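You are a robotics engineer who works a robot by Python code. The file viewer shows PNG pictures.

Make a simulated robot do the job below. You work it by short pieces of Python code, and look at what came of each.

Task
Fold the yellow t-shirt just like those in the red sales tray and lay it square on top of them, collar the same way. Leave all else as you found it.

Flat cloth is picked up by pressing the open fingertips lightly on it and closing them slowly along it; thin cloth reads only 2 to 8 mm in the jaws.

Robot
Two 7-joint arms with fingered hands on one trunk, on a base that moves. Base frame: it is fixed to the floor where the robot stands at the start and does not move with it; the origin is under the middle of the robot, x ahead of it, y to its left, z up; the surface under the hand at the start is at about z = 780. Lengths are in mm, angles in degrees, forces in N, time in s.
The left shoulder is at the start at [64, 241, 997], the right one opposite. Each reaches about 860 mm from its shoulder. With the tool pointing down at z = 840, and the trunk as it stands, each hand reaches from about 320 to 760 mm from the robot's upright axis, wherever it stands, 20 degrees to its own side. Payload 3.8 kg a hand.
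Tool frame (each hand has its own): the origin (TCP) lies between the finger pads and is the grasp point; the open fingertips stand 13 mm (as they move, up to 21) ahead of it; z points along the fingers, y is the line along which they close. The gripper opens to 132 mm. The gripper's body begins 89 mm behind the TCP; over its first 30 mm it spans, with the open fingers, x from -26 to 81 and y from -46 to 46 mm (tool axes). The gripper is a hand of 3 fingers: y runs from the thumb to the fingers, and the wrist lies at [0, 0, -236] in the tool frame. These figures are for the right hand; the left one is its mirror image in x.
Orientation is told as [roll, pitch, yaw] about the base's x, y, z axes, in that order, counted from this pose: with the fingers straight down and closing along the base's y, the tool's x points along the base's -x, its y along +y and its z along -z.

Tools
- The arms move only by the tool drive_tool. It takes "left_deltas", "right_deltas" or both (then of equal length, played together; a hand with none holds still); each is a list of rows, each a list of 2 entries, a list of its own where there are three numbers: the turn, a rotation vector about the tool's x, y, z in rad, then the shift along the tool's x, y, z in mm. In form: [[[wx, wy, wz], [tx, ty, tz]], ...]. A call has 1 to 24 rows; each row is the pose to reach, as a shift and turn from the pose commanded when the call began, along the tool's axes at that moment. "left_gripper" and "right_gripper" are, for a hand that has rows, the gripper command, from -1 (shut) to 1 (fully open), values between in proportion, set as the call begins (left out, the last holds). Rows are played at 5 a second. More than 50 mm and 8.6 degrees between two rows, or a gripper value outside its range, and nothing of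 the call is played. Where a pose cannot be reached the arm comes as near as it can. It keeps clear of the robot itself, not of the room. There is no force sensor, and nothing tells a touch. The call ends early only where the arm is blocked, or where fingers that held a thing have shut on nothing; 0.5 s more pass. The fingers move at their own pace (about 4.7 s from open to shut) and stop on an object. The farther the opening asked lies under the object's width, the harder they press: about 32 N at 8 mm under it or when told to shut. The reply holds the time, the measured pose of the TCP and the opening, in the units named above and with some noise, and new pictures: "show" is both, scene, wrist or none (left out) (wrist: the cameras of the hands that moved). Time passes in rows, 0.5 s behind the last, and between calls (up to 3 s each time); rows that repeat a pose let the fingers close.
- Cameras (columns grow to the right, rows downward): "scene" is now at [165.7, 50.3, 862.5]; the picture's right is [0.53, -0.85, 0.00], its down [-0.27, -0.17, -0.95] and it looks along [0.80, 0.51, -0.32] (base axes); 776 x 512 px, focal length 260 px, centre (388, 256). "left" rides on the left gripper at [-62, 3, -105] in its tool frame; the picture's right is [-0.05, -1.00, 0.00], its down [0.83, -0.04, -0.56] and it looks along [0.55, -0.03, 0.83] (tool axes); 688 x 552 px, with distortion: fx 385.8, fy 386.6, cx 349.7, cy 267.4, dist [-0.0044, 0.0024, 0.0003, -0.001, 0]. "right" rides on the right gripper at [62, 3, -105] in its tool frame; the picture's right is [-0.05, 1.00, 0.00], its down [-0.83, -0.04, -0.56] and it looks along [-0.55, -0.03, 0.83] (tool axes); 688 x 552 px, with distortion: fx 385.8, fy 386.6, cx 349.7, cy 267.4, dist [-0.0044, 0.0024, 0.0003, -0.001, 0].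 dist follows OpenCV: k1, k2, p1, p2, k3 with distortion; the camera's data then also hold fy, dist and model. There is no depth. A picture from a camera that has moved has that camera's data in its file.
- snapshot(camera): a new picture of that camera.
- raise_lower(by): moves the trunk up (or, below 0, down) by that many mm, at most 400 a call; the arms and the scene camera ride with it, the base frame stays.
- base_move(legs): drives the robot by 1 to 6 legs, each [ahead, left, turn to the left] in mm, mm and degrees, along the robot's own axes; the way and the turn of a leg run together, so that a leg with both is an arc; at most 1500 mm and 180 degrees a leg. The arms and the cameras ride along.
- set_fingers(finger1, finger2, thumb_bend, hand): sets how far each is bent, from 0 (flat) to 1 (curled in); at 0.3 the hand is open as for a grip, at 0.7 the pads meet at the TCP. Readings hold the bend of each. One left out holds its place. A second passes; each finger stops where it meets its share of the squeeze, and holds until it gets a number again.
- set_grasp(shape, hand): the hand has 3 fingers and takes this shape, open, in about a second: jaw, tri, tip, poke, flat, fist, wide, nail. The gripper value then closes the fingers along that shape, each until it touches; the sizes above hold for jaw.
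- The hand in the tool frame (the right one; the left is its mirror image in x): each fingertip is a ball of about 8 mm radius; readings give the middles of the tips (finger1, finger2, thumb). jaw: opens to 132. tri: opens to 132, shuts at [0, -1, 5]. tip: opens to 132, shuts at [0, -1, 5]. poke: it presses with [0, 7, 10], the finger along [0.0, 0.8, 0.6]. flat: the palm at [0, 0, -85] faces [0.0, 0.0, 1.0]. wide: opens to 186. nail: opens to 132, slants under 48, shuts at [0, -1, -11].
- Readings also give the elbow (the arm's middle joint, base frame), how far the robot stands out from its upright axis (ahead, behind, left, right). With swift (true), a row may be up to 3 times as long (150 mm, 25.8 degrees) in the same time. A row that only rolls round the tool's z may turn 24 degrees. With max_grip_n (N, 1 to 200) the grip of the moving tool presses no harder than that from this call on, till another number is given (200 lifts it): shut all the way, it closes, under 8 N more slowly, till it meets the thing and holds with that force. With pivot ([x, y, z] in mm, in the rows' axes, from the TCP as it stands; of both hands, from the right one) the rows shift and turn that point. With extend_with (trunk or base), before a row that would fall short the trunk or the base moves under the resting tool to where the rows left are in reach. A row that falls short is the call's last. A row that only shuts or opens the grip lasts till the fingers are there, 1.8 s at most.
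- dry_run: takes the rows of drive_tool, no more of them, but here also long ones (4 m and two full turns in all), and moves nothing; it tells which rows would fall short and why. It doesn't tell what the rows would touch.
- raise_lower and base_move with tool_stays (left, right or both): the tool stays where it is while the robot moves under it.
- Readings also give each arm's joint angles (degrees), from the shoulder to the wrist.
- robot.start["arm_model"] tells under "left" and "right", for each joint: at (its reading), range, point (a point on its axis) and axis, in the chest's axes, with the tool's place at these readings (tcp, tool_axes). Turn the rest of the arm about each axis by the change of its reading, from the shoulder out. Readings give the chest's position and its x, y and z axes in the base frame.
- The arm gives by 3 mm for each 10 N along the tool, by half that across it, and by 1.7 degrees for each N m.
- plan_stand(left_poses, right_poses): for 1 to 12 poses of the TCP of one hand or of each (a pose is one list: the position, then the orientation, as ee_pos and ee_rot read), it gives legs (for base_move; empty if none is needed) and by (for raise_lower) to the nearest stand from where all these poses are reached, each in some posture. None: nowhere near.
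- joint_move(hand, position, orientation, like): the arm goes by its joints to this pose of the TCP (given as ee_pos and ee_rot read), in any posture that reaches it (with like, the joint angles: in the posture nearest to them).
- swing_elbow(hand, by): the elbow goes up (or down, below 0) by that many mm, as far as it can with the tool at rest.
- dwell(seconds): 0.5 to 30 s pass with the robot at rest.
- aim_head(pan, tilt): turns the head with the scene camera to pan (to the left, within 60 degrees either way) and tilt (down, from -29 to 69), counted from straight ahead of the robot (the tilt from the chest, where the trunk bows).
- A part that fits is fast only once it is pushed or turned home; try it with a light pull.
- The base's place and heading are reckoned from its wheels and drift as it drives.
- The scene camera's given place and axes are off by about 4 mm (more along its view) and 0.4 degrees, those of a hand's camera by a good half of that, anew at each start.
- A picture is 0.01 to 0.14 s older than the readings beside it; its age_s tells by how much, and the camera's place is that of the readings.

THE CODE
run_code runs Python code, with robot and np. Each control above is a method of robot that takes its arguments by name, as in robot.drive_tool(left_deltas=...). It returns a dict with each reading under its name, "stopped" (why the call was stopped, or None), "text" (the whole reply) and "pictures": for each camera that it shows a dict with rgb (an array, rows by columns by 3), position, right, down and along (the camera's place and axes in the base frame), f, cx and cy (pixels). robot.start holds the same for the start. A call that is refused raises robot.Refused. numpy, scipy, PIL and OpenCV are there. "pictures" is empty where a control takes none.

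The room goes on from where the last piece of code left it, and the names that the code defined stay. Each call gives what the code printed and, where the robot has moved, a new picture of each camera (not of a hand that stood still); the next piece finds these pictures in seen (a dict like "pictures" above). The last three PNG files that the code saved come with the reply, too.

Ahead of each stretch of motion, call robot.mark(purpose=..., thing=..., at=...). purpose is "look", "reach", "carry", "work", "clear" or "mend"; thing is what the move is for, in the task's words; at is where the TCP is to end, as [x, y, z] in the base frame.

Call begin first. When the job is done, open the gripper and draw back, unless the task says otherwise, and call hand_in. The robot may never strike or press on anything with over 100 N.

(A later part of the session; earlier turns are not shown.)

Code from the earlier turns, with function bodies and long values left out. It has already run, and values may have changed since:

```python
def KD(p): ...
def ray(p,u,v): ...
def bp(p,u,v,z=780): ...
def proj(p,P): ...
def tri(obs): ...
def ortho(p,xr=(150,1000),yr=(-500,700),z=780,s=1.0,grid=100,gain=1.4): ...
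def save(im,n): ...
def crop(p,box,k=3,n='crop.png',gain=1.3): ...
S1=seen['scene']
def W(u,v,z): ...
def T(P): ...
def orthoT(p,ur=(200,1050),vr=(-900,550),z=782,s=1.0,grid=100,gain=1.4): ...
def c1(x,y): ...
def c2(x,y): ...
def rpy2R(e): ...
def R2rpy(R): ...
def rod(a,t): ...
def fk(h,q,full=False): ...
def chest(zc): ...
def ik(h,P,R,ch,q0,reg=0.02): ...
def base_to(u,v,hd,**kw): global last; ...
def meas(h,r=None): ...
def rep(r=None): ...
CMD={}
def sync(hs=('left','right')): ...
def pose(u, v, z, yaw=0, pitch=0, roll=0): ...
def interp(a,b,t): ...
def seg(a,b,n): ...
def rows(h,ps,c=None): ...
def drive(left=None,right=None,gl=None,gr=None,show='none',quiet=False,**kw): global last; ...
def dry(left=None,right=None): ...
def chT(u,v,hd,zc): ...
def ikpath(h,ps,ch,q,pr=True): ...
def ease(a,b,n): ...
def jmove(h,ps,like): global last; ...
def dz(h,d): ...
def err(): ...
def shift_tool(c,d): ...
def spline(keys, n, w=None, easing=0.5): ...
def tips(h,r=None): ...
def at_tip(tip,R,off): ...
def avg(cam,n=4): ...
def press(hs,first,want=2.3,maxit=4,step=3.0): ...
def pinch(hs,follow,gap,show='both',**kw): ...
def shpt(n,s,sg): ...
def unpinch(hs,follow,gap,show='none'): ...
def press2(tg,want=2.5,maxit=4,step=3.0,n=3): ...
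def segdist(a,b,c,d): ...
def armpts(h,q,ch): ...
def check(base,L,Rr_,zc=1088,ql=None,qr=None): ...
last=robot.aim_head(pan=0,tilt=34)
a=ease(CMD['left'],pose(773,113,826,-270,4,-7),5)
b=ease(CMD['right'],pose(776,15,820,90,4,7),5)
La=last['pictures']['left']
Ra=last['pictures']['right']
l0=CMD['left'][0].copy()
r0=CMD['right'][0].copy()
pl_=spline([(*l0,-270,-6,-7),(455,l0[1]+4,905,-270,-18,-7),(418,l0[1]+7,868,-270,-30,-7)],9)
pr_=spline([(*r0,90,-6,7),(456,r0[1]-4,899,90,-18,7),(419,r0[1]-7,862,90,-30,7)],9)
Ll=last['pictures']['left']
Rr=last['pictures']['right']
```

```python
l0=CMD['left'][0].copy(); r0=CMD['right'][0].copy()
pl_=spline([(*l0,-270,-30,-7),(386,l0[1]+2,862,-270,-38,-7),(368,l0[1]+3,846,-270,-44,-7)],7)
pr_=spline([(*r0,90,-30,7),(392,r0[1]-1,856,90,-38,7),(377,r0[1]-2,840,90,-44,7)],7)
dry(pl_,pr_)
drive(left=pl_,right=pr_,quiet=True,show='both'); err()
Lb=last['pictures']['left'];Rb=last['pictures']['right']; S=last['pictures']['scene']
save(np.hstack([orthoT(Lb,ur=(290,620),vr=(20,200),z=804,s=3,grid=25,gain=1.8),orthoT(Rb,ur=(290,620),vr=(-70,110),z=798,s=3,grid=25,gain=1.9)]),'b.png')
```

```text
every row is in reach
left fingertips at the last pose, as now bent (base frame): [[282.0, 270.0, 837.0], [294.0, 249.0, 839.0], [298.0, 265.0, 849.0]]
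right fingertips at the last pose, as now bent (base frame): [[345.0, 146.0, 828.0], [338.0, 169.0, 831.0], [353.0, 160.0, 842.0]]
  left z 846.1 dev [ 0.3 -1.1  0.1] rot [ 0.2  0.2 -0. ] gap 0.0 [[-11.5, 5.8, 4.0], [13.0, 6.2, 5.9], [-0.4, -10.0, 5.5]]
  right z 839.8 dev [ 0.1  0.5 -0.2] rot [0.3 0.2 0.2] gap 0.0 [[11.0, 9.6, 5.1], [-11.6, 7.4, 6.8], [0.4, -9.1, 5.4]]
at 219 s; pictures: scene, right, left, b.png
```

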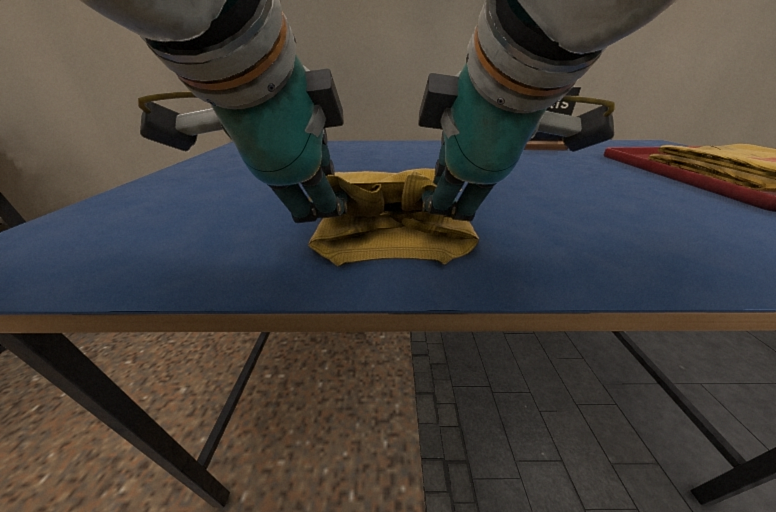

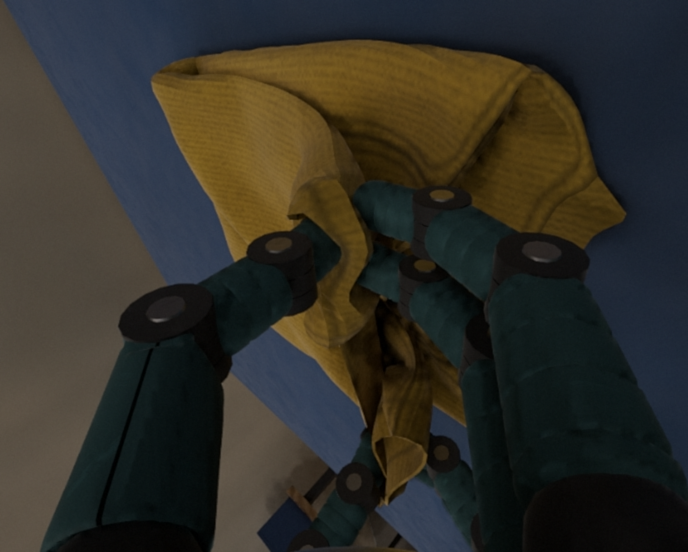

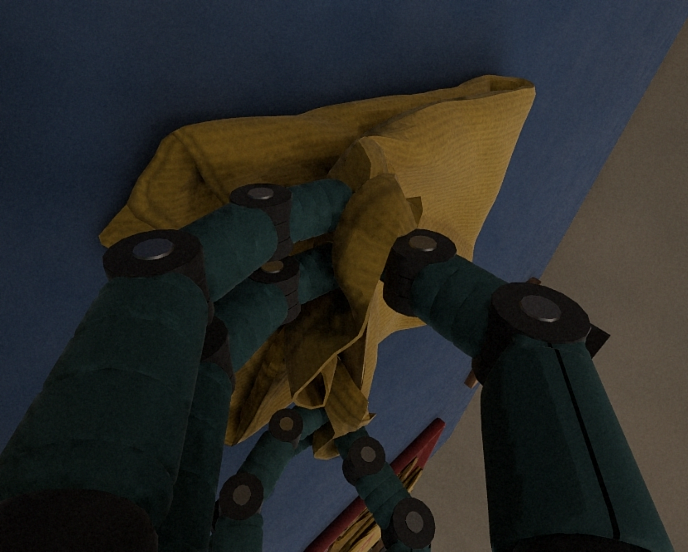

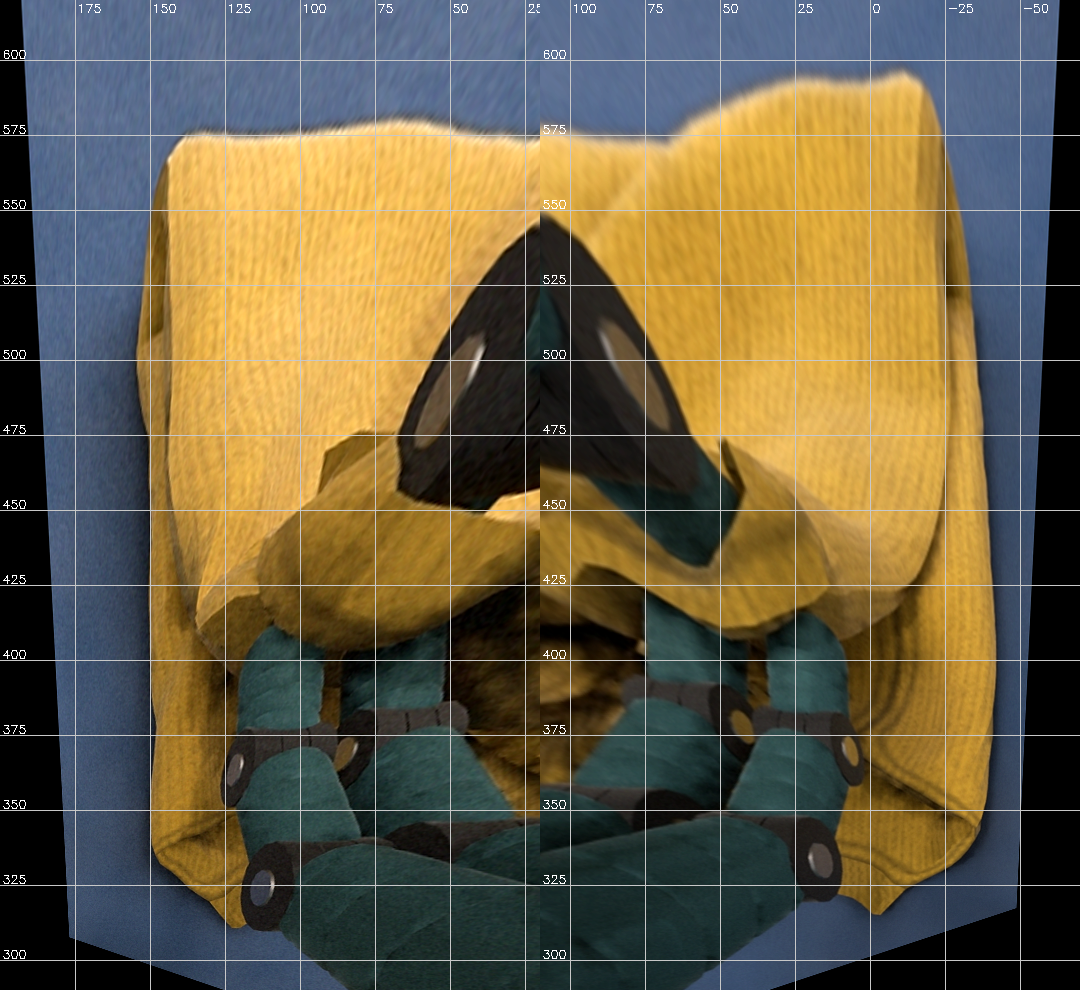

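```python
l0=CMD['left'][0].copy(); r0=CMD['right'][0].copy()
drive(left=ease(CMD['left'],pose(370,l0[1],829,-270,-44,-7),4),right=ease(CMD['right'],pose(379,r0[1],823,90,-44,7),4),quiet=True)
robot.mark(purpose="clear",thing="hem of the yellow t-shirt",at=W(400,-10,930).tolist())
drive(left=seg(CMD['left'],shift_tool(CMD['left'],[0,-8,0]),4),right=seg(CMD['right'],shift_tool(CMD['right'],[0,-8,0]),4),gl=22,gr=22,quiet=True)
l0=CMD['left'][0].copy(); r0=CMD['right'][0].copy(); w=[0,4,8,11,15,19]
pl_=spline([(*l0,-270,-44,-7),(352,l0[1],832,-270,-24,-7),(318,l0[1],826,-270,-8,-7),(300,l0[1],832,-270,-4,-7),(330,l0[1]+12,905,-270,0,-7),(440,l0[1]+20,925,-270,0,-7)],19,w,easing=0)
pr_=spline([(*r0,90,-44,7),(360,r0[1],826,90,-24,7),(324,r0[1],820,90,-8,7),(304,r0[1],826,90,-4,7),(332,r0[1]-12,899,90,0,7),(440,r0[1]-20,919,90,0,7)],19,w,easing=0)
dry(pl_,pr_)
drive(left=pl_,right=pr_,quiet=True,show='both'); err()
Lb=last['pictures']['left'];Rb=last['pictures']['right']; S=last['pictures']['scene']
save(np.hstack([orthoT(Lb,ur=(290,620),vr=(20,200),z=806,s=3,grid=25,gain=1.8),orthoT(Rb,ur=(290,620),vr=(-70,110),z=800,s=3,grid=25,gain=1.9)]),'b.png')
crop(S,(290,150,500,280),6,'a.png',1.6)
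```

```text
every row is in reach
left fingertips at the last pose, as now bent (base frame): [[329.0, 313.0, 919.0], [338.0, 291.0, 922.0], [359.0, 313.0, 923.0]]
right fingertips at the last pose, as now bent (base frame): [[398.0, 145.0, 912.0], [387.0, 167.0, 915.0], [427.0, 171.0, 916.0]]
  left z 924.4 dev [ 0.4 -0.4 -0.6] rot [-0.1  0.2 -0.2] gap 21.6 [[-11.7, 18.4, 5.1], [11.6, 18.6, 5.3], [0.7, -20.1, 3.9]]
  right z 918.3 dev [ 0.2  0.2 -0.7] rot [-0.2  0.2  0. ] gap 21.3 [[11.6, 19.9, 4.4], [-12.3, 18.6, 4.9], [-0.1, -19.4, 3.6]]
at 226 s; pictures: scene, right, left, b.png, a.png
```

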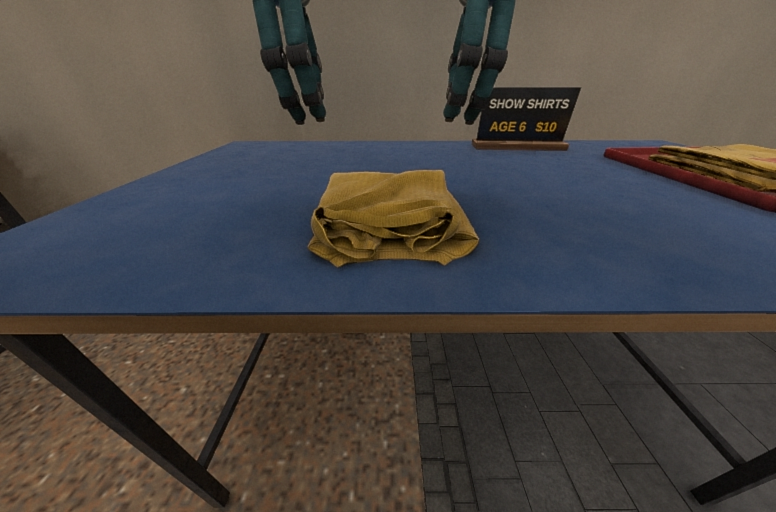

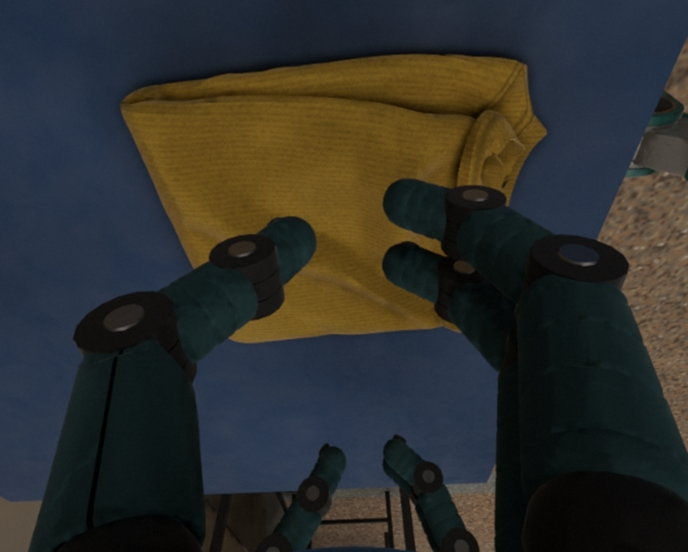

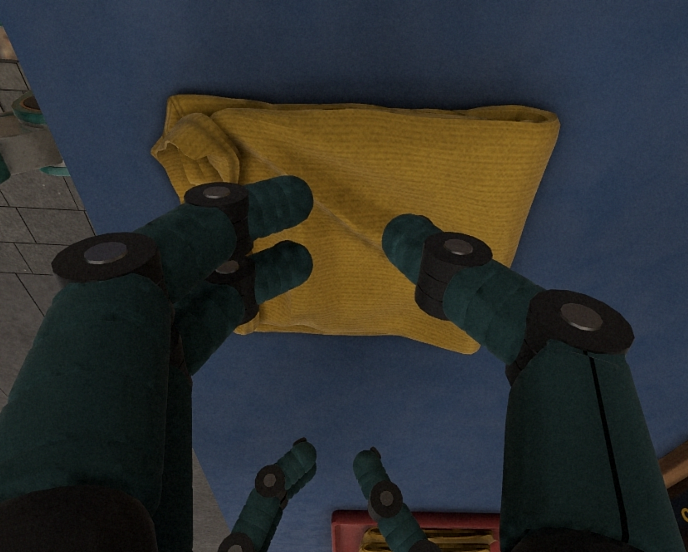

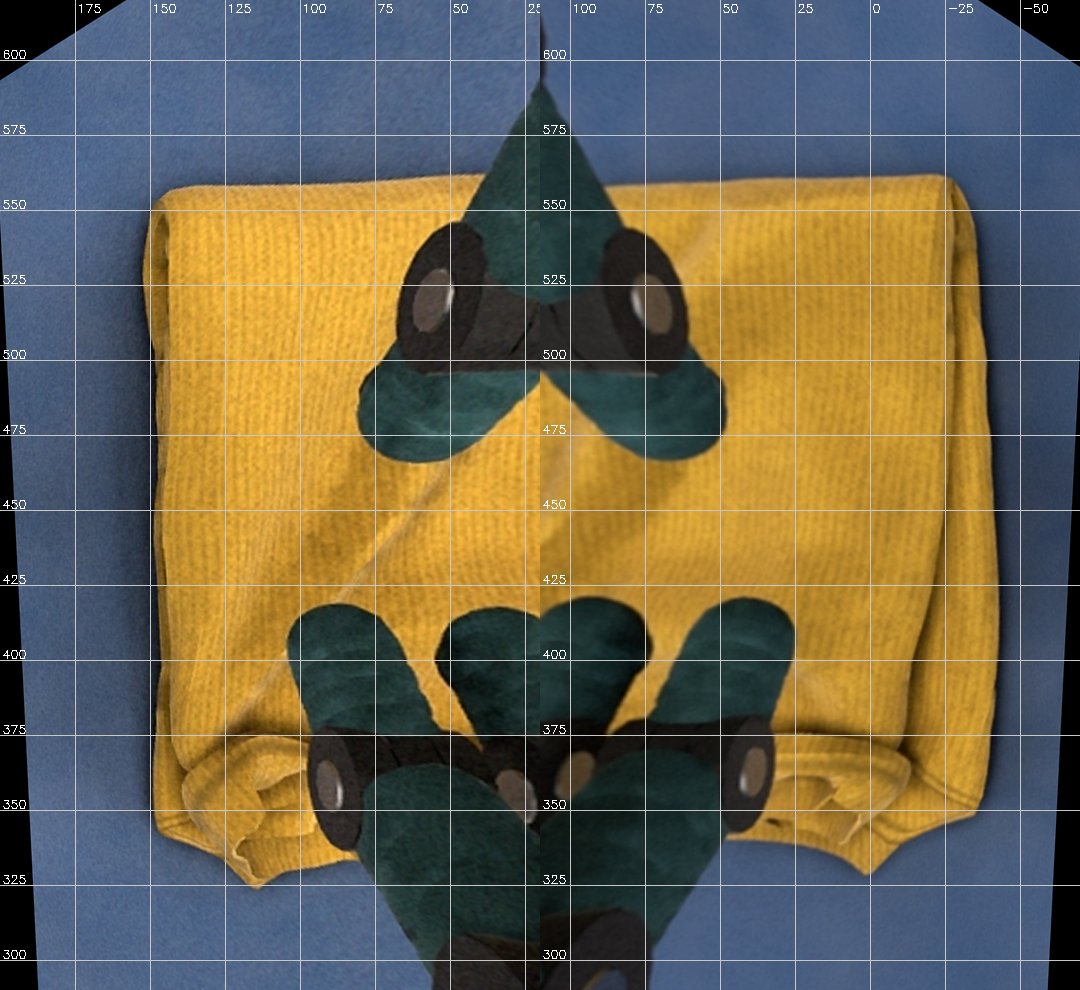

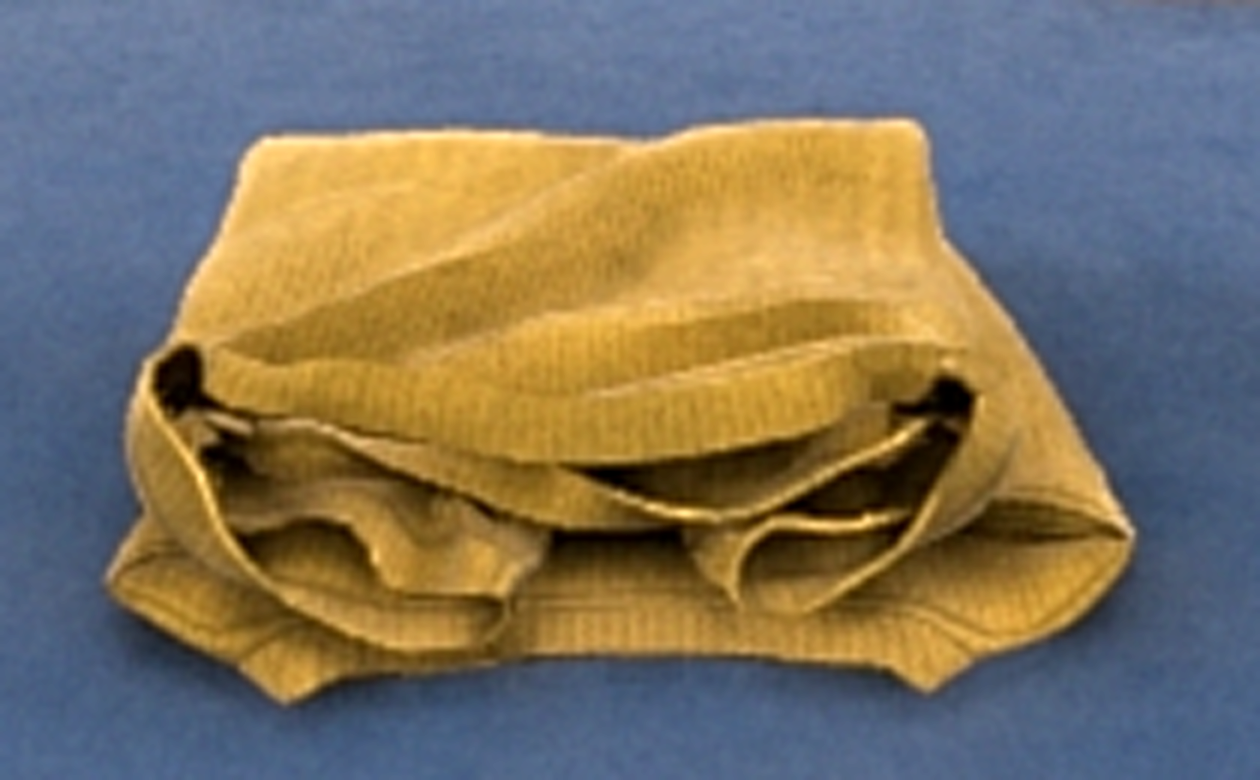

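```python
print('next table',T(bp(S1,499,206,780)),T(bp(S1,667,235,780)))
robot.mark(purpose="reach",thing="cross fold of the folded yellow t-shirt",at=W(545,0,800).tolist())
base_to(-5,66,0); sync()
a=ease(CMD['left'],pose(545,115,846,-270,10,-6),7); b=ease(CMD['right'],pose(547,0,840,90,10,6),7); dry(a,b)
drive(left=a,right=b,gl=42,gr=42,quiet=True,show='wrist'); err()
Lb=last['pictures']['left'];Rb=last['pictures']['right']
save(np.hstack([orthoT(Lb,ur=(450,620),vr=(20,200),z=800,s=3.8,grid=25,gain=1.8),orthoT(Rb,ur=(450,620),vr=(-70,110),z=796,s=3.8,grid=25,gain=1.9)]),'b.png')
```

```text
next table [  949.37 -1533.66   780.  ] [  255.25 -1513.07   780.  ]
base [-10.42  63.31] -0.10000000000000142 None t 227.8
every row is in reach
left fingertips at the last pose, as now bent (base frame): [[431.0, 326.0, 843.0], [440.0, 304.0, 846.0], [471.0, 330.0, 839.0]]
right fingertips at the last pose, as now bent (base frame): [[488.0, 199.0, 838.0], [479.0, 221.0, 840.0], [518.0, 226.0, 833.0]]
  left z 845.7 dev [-0.6  0.5 -0.3] rot [-0.1  0.  -0.2] gap 41.3 [[-11.0, 28.5, 4.9], [11.5, 28.9, 4.3], [-0.3, -30.0, 4.0]]
  right z 840.5 dev [-0.1 -0.2  0.5] rot [ 0.2 -0.  -0. ] gap 41.0 [[12.3, 28.5, 4.9], [-12.5, 29.5, 5.4], [0.0, -30.3, 4.0]]
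at 230 s; pictures: scene, right, left, b.png
```

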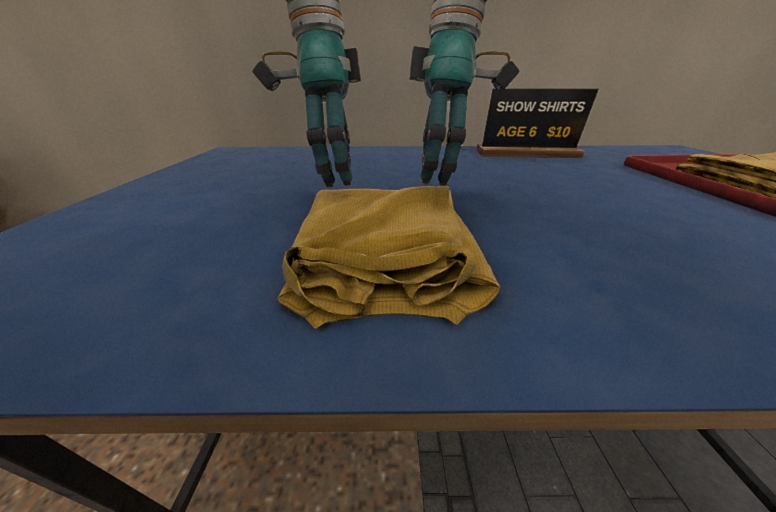

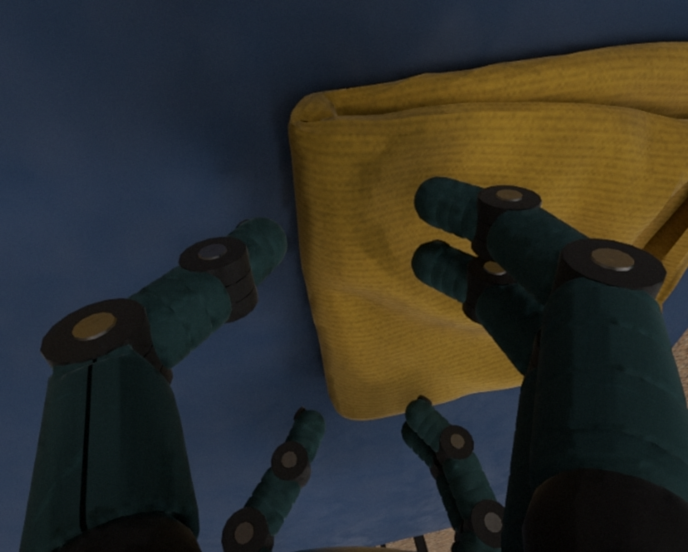

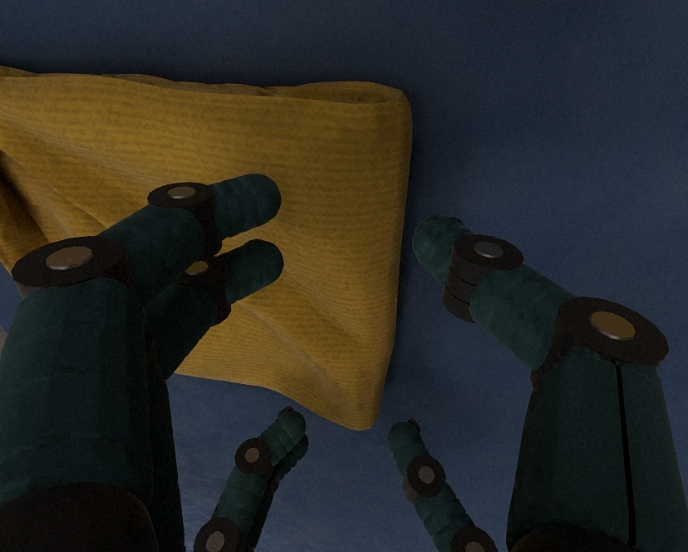

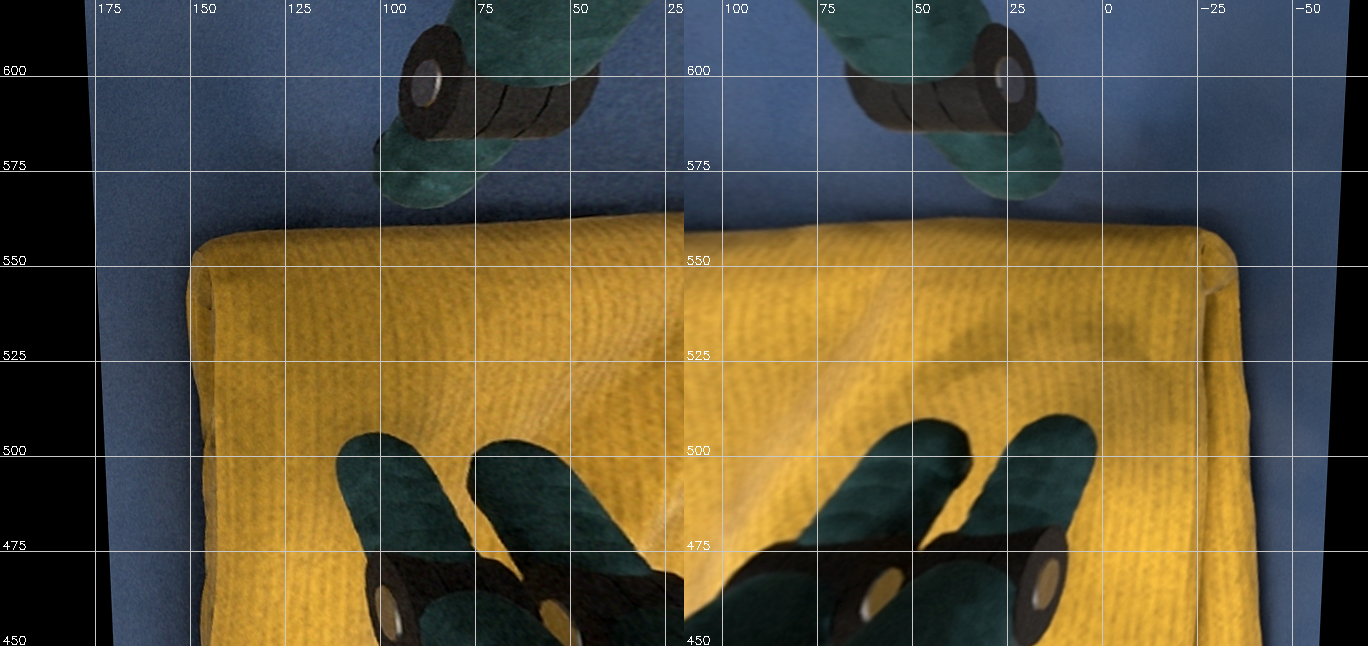

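```python
press2({'left':pose(545,115,806,-270,10,-6),'right':pose(547,0,800,90,10,6)},want=1.6,step=2.0,n=6,maxit=3)
pinch(('left','right'),16,42,show='both',max_grip_n=14)
```

```text
{'left': (807.4, 1.7), 'right': (801.3, 0.8)}
  left z 809.8 dev [-0.8 -0.5  1. ] rot [-0.1  0.  -0.2] gap 1.6 [[-12.4, 9.3, 5.8], [12.0, 7.3, 6.2], [0.1, -13.6, 5.1]]
  right z 804.9 dev [-0.5  0.5  2.1] rot [ 0.3 -0.  -0. ] gap 0.0 [[12.3, 6.9, 7.5], [-12.6, 6.0, 6.4], [-0.3, -16.0, 5.1]]
at 234 s; pictures: scene, right, left
```

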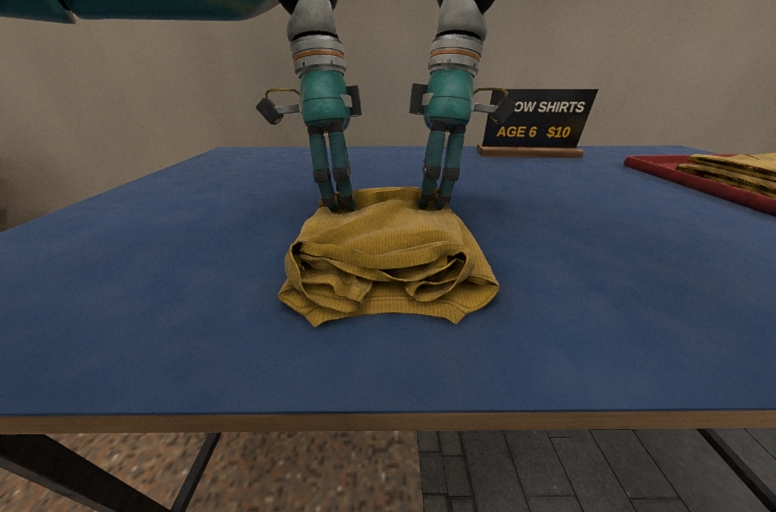

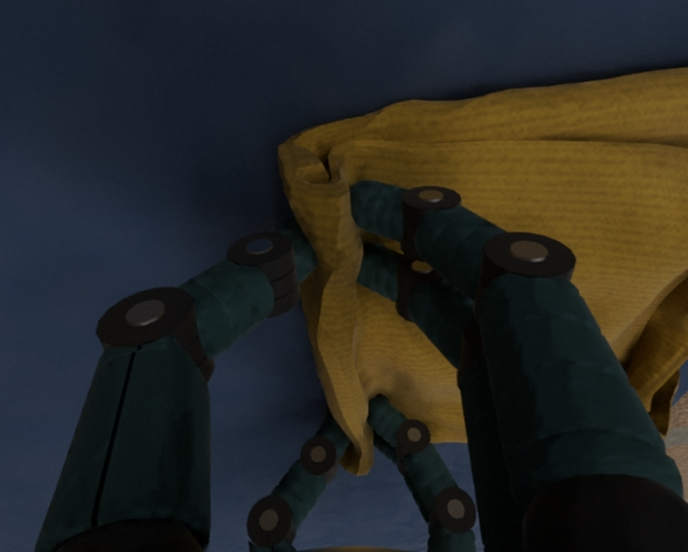

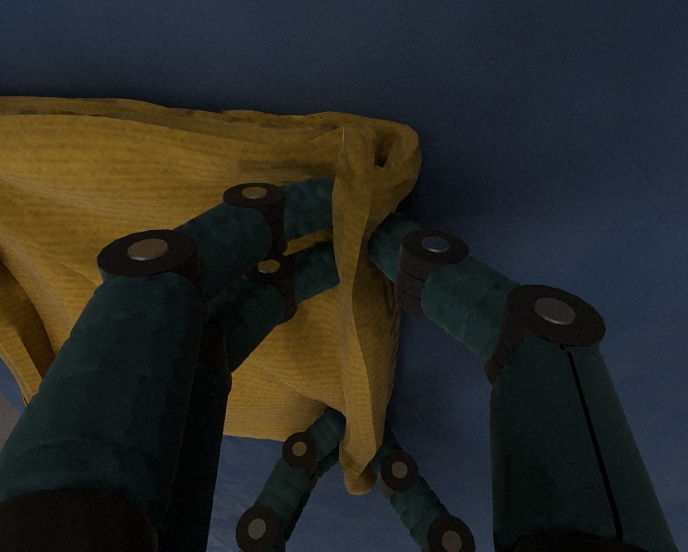

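```python
robot.mark(purpose="carry",thing="folded yellow t-shirt to the stack in the red sales tray",at=W(505,-700,835).tolist())
l0=CMD['left'][0].copy(); r0=CMD['right'][0].copy(); print(l0,r0)
pl_=spline([(*l0,-270,10,-6),(l0[0]-8,l0[1],865,-270,4,-6),(l0[0]-35,l0[1],950,-270,-8,-6)],10)
pr_=spline([(*r0,90,10,6),(r0[0]-8,r0[1],859,90,4,6),(r0[0]-35,r0[1],944,90,-8,6)],10)
drive(left=pl_,right=pr_,quiet=True); err()
```

```text
[529.24 115.29 808.76] [531.24  -0.29 802.76]
  left z 950.4 dev [-0.2  0.5  0.4] rot [-0.2  0.1 -0. ] gap 1.4 [[-12.1, 7.6, 5.1], [11.9, 6.6, 6.2], [0.1, -13.6, 5.1]]
  right z 944.9 dev [0.1 0.2 0.9] rot [0.1 0.  0.1] gap 0.5 [[12.6, 5.5, 5.1], [-12.0, 6.3, 6.2], [-0.8, -15.6, 5.1]]
at 236 s; pictures: scene, right, left
```

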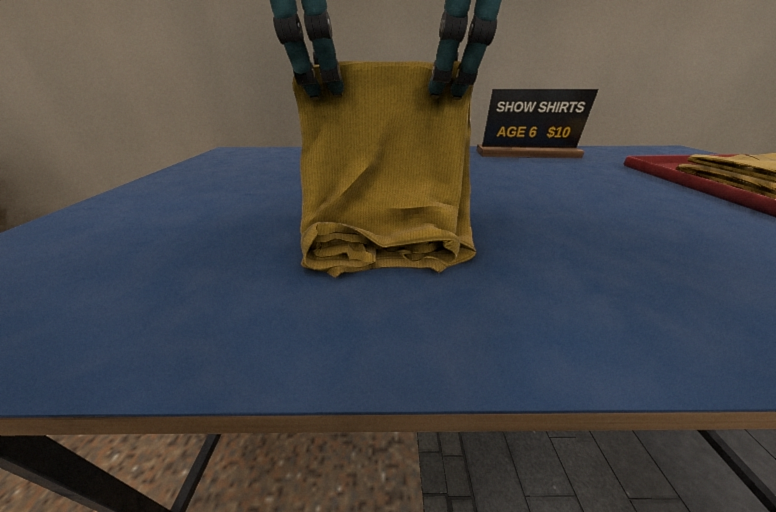

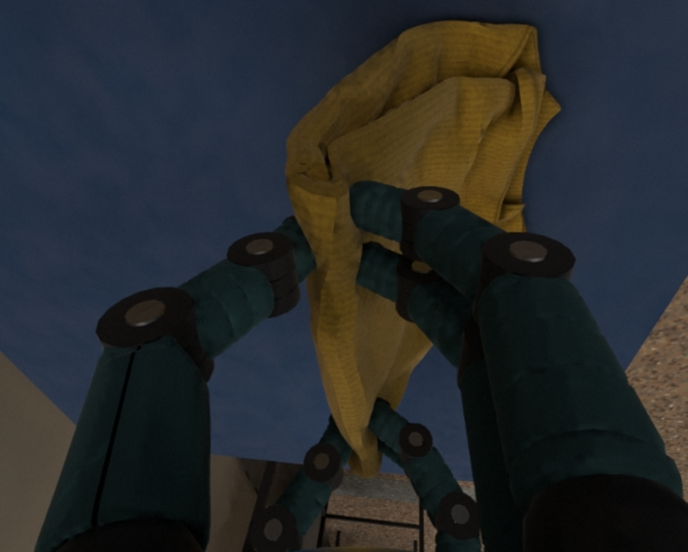

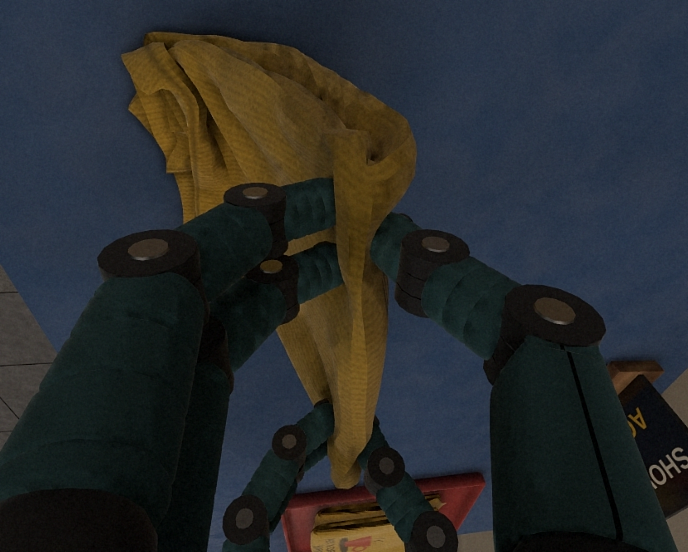

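```python
l0=CMD['left'][0].copy(); r0=CMD['right'][0].copy()
a=ease(CMD['left'],pose(492,l0[1],1042,-270,-24,-6),7); b=ease(CMD['right'],pose(494,r0[1],1036,90,-24,6),7); dry(a,b)
drive(left=a,right=b,quiet=True)
last=robot.raise_lower(by=90); rep(); sync()
```

```text
every row is in reach
left fingertips at the last pose, as now bent (base frame): [[395.0, 310.0, 1033.0], [407.0, 289.0, 1036.0], [418.0, 308.0, 1043.0]]
right fingertips at the last pose, as now bent (base frame): [[454.0, 185.0, 1028.0], [445.0, 207.0, 1030.0], [467.0, 203.0, 1038.0]]
left [ 493.8  115.8 1129. ] [-23.7   6.   90.1] gap 1.1 q [95.8, 45.2, -52.6, 102.7, 78.3, -98.6, -103.4] elb [ 324.  409. 1242.]
right [ 495.8   -0.5 1123.3] [-23.9  -5.7  89.8] gap 0.8 q [100.6, 49.8, -61.3, 103.6, 82.5, -91.2, -103.2] elb [ 311. -299. 1269.]
t 240.2 stopped None chest [ -20.   64. 1182.] head [0.0, 34.1]
at 240 s; pictures: scene, right, left
```

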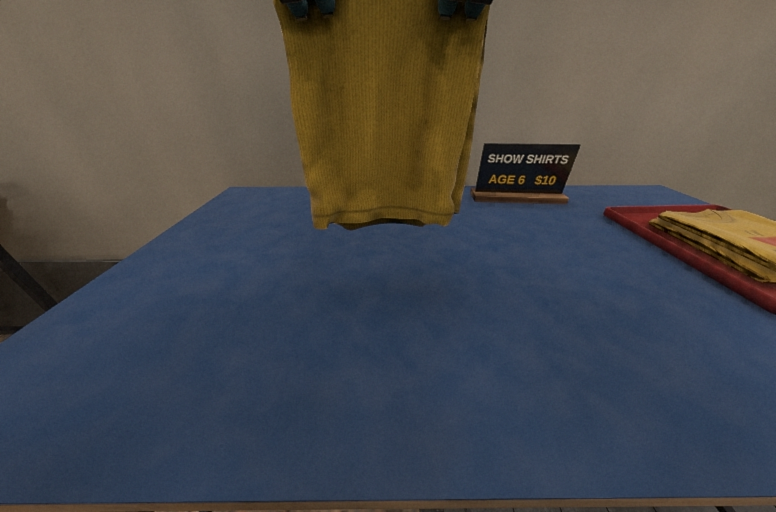

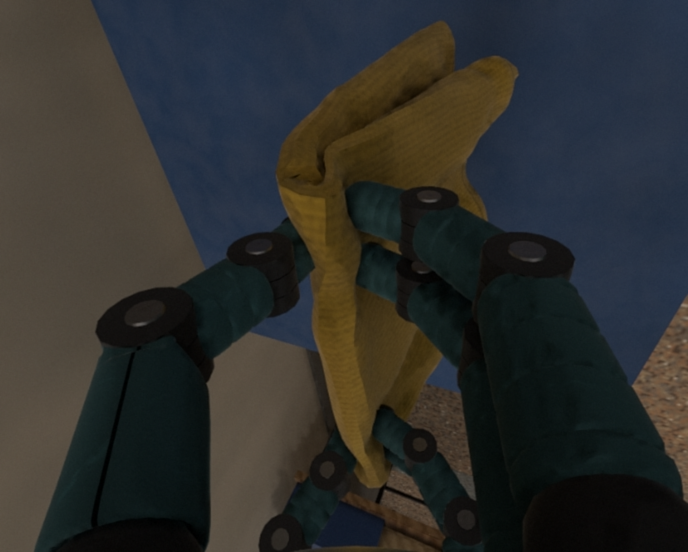

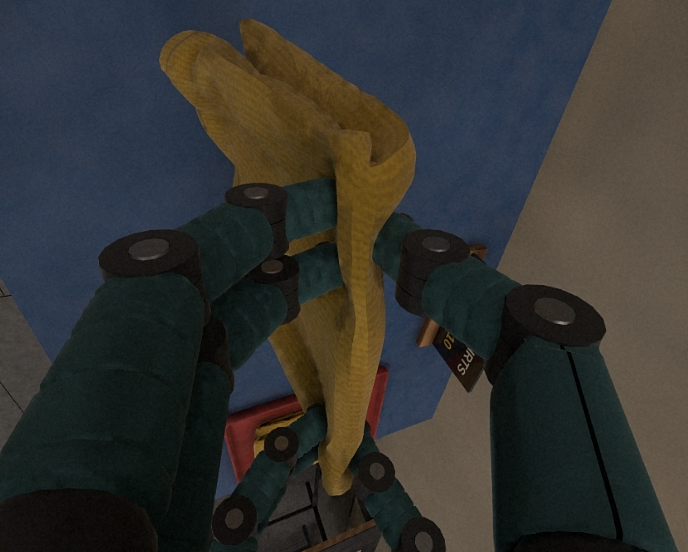

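```python
base_to(-5,-635,0); sync(); rep()
S=avg('scene',4); S9=S
save(orthoT(S,ur=(420,860),vr=(-840,-440),z=816,s=2.2,grid=50,gain=1.5),'a.png')
```

```text
base [  -1.03 -655.67] -0.3000000000000007 None t 248.2
left [ 495.3 -608.7 1131.8] [-24.1   6.   89.8] gap 1.1 q [96.0, 45.3, -52.6, 103.0, 78.3, -98.7, -103.2] elb [ 329. -314. 1243.]
right [ 496.8 -724.7 1126.7] [-24.3  -5.8  89.5] gap 0.8 q [100.9, 49.9, -61.2, 103.8, 82.6, -91.3, -103.1] elb [  311. -1022.  1271.]
t 248.2 stopped None chest [ -18. -658. 1181.] head [0.0, 34.1]
at 249 s; pictures: scene, right, left, a.png
```

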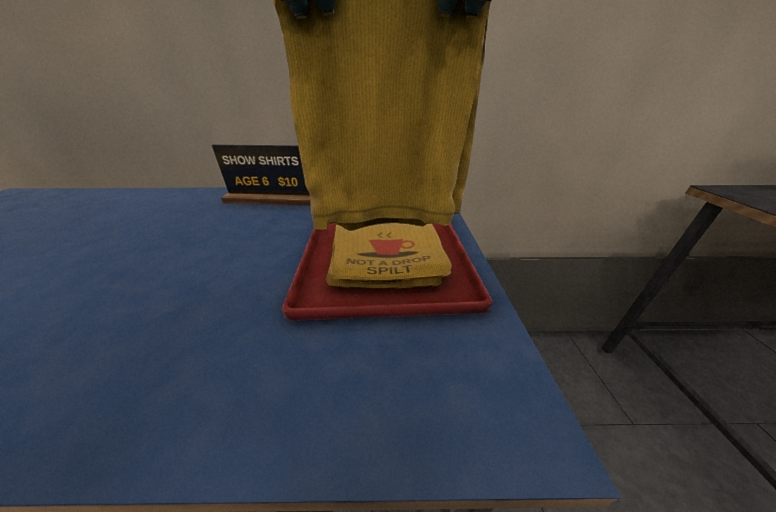

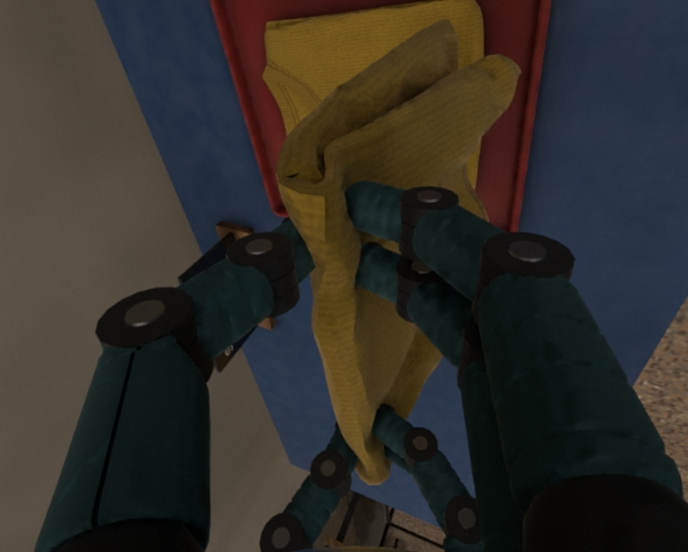

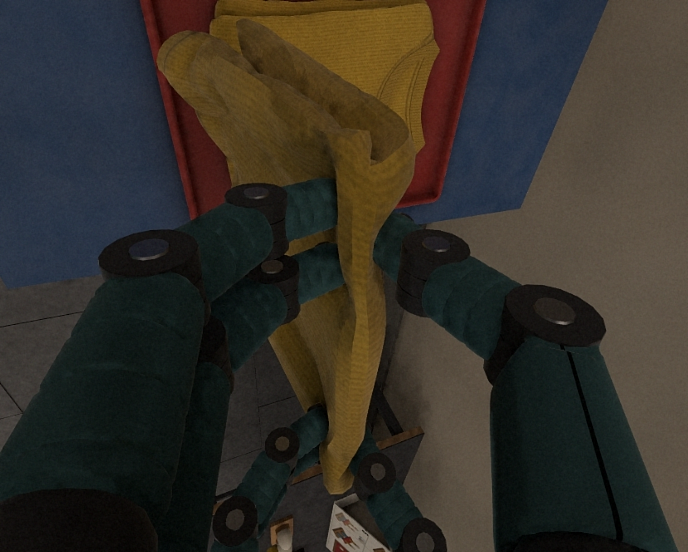

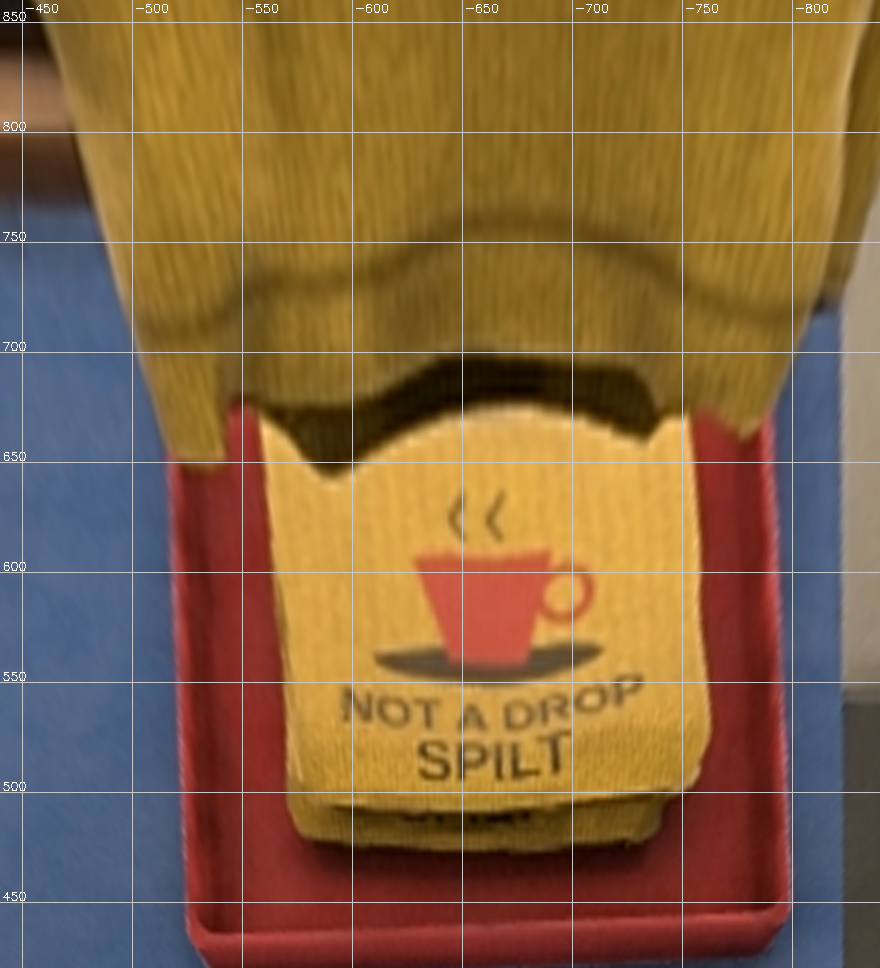

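```python
Rr=avg('right',3);Ll=avg('left',3); R9,L9=Rr,Ll
X,e=tri([(Rr,262.5,76),(Ll,424,147)]); print(T(X),e)
save(np.hstack([orthoT(Ll,ur=(430,820),vr=(-800,-500),z=822,s=2.3,grid=50,gain=1.7),orthoT(Rr,ur=(430,820),vr=(-820,-520),z=816,s=2.3,grid=50,gain=1.9)]),'b.png')
crop(S,(300,190,480,310),7,'a.png',1.6)
print(tri([(Rr,515,70),(S,447,224)]),tri([(Ll,160,60),(S,318,229)]))
for o in ([(Rr,515,70),(S,447,224)],[(Ll,160,60),(S,318,229)],[(Rr,443,20),(S,459,212)]): print(T(tri(o)[0]))
```

```text
[ 721.47 -707.97  853.21] [array([-2.2,  0.4]), array([-1.9, -0.3])]
(array([ 720.51, -481.99,  918.69]), [array([ 1.7, -3.3]), array([-1.7, -0.7])]) (array([ 650.29, -364.02,  924.74]), [array([ -8.7, -14.8]), array([ 7.5, -2.8])])
[ 468.56 -729.32  918.69]
[ 451.2  -593.13  924.74]
[ 519.22 -757.47  910.4 ]
at 249 s; pictures: b.png, a.png
```

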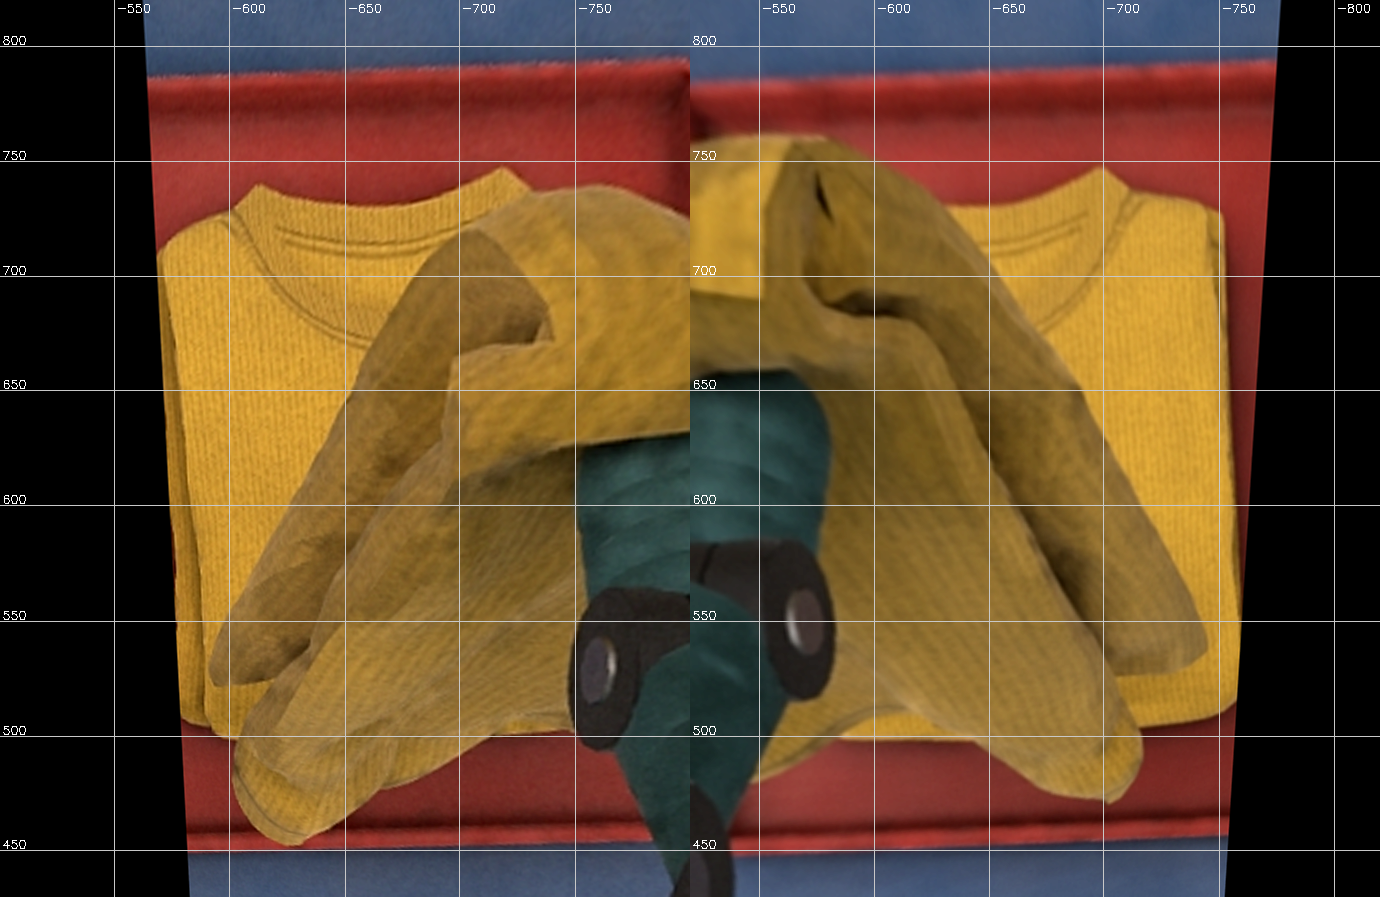

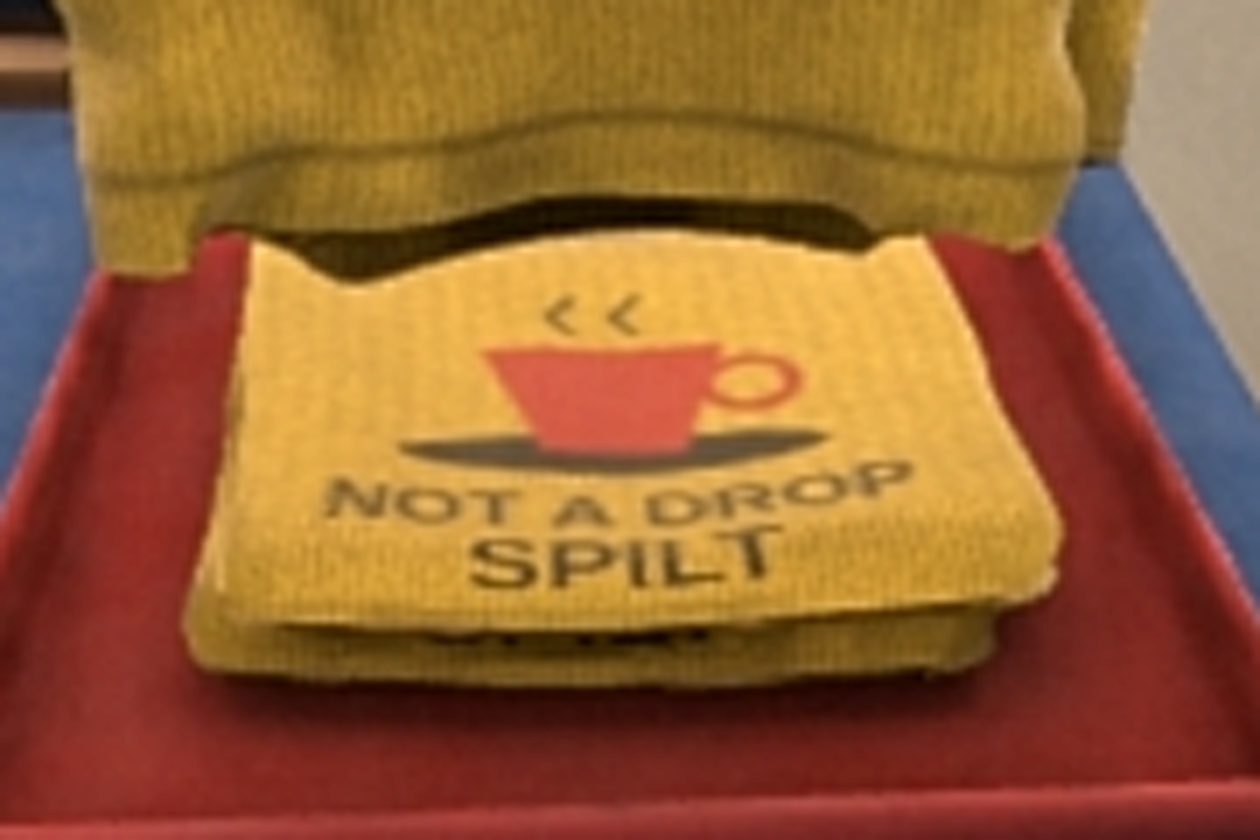

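```python
l0=CMD['left'][0].copy(); r0=CMD['right'][0].copy(); HS=(l0[1]-r0[1])/2; DZ=5.3
def pair(u,z,p,yaw=3.3,dv=0):
    vm=-677+(u-510)*0.055+dv; a=np.radians(yaw)
    return (u-1-HS*np.sin(a),vm+HS*np.cos(a),z+DZ,-270+yaw,p,-6),(u+1+HS*np.sin(a),vm-HS*np.cos(a),z,90+yaw,p,6)
def pose2(u,v,z,yaw,p,roll,g=0):
    return pose(u,v,z,yaw,p,roll)
ks=[pair(620,1110,-33,2),pair(722,1062,-41),pair(738,1036,-43)]
pl_=spline([(*l0,-270,-24,-6)]+[k[0] for k in ks],15,easing=0.7); pr_=spline([(*r0,90,-24,6)]+[k[1] for k in ks],15,easing=0.7)
dry(pl_,pr_)
drive(left=pl_+pl_[-1:]*2,right=pr_+pr_[-1:]*2,show='both')
S=last['pictures']['scene']; crop(S,(290,60,490,320),4,'a.png',1.6)
```

```text
every row is in reach
left fingertips at the last pose, as now bent (base frame): [[908.0, -255.0, 1031.0], [920.0, -275.0, 1035.0], [926.0, -257.0, 1047.0]]
right fingertips at the last pose, as now bent (base frame): [[973.0, -377.0, 1027.0], [963.0, -355.0, 1028.0], [982.0, -360.0, 1042.0]]
left [ 733.4 -606.4 1041.7] [-42.4   8.   92.4] gap 1.1 q [91.2, 28.7, -62.0, 57.7, 52.7, -64.5, -122.6] elb [ 349. -393. 1184.]
right [ 742.2 -721.7 1035.6] [-43.   -3.8  92.6] gap 0.3 q [93.9, 28.6, -68.7, 53.7, 58.9, -59.0, -130.4] elb [ 344. -923. 1195.]
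t 252.2 stopped None chest [ -18. -657. 1181.] head [0.0, 34.1]
at 252 s; pictures: scene, right, left, a.png
```

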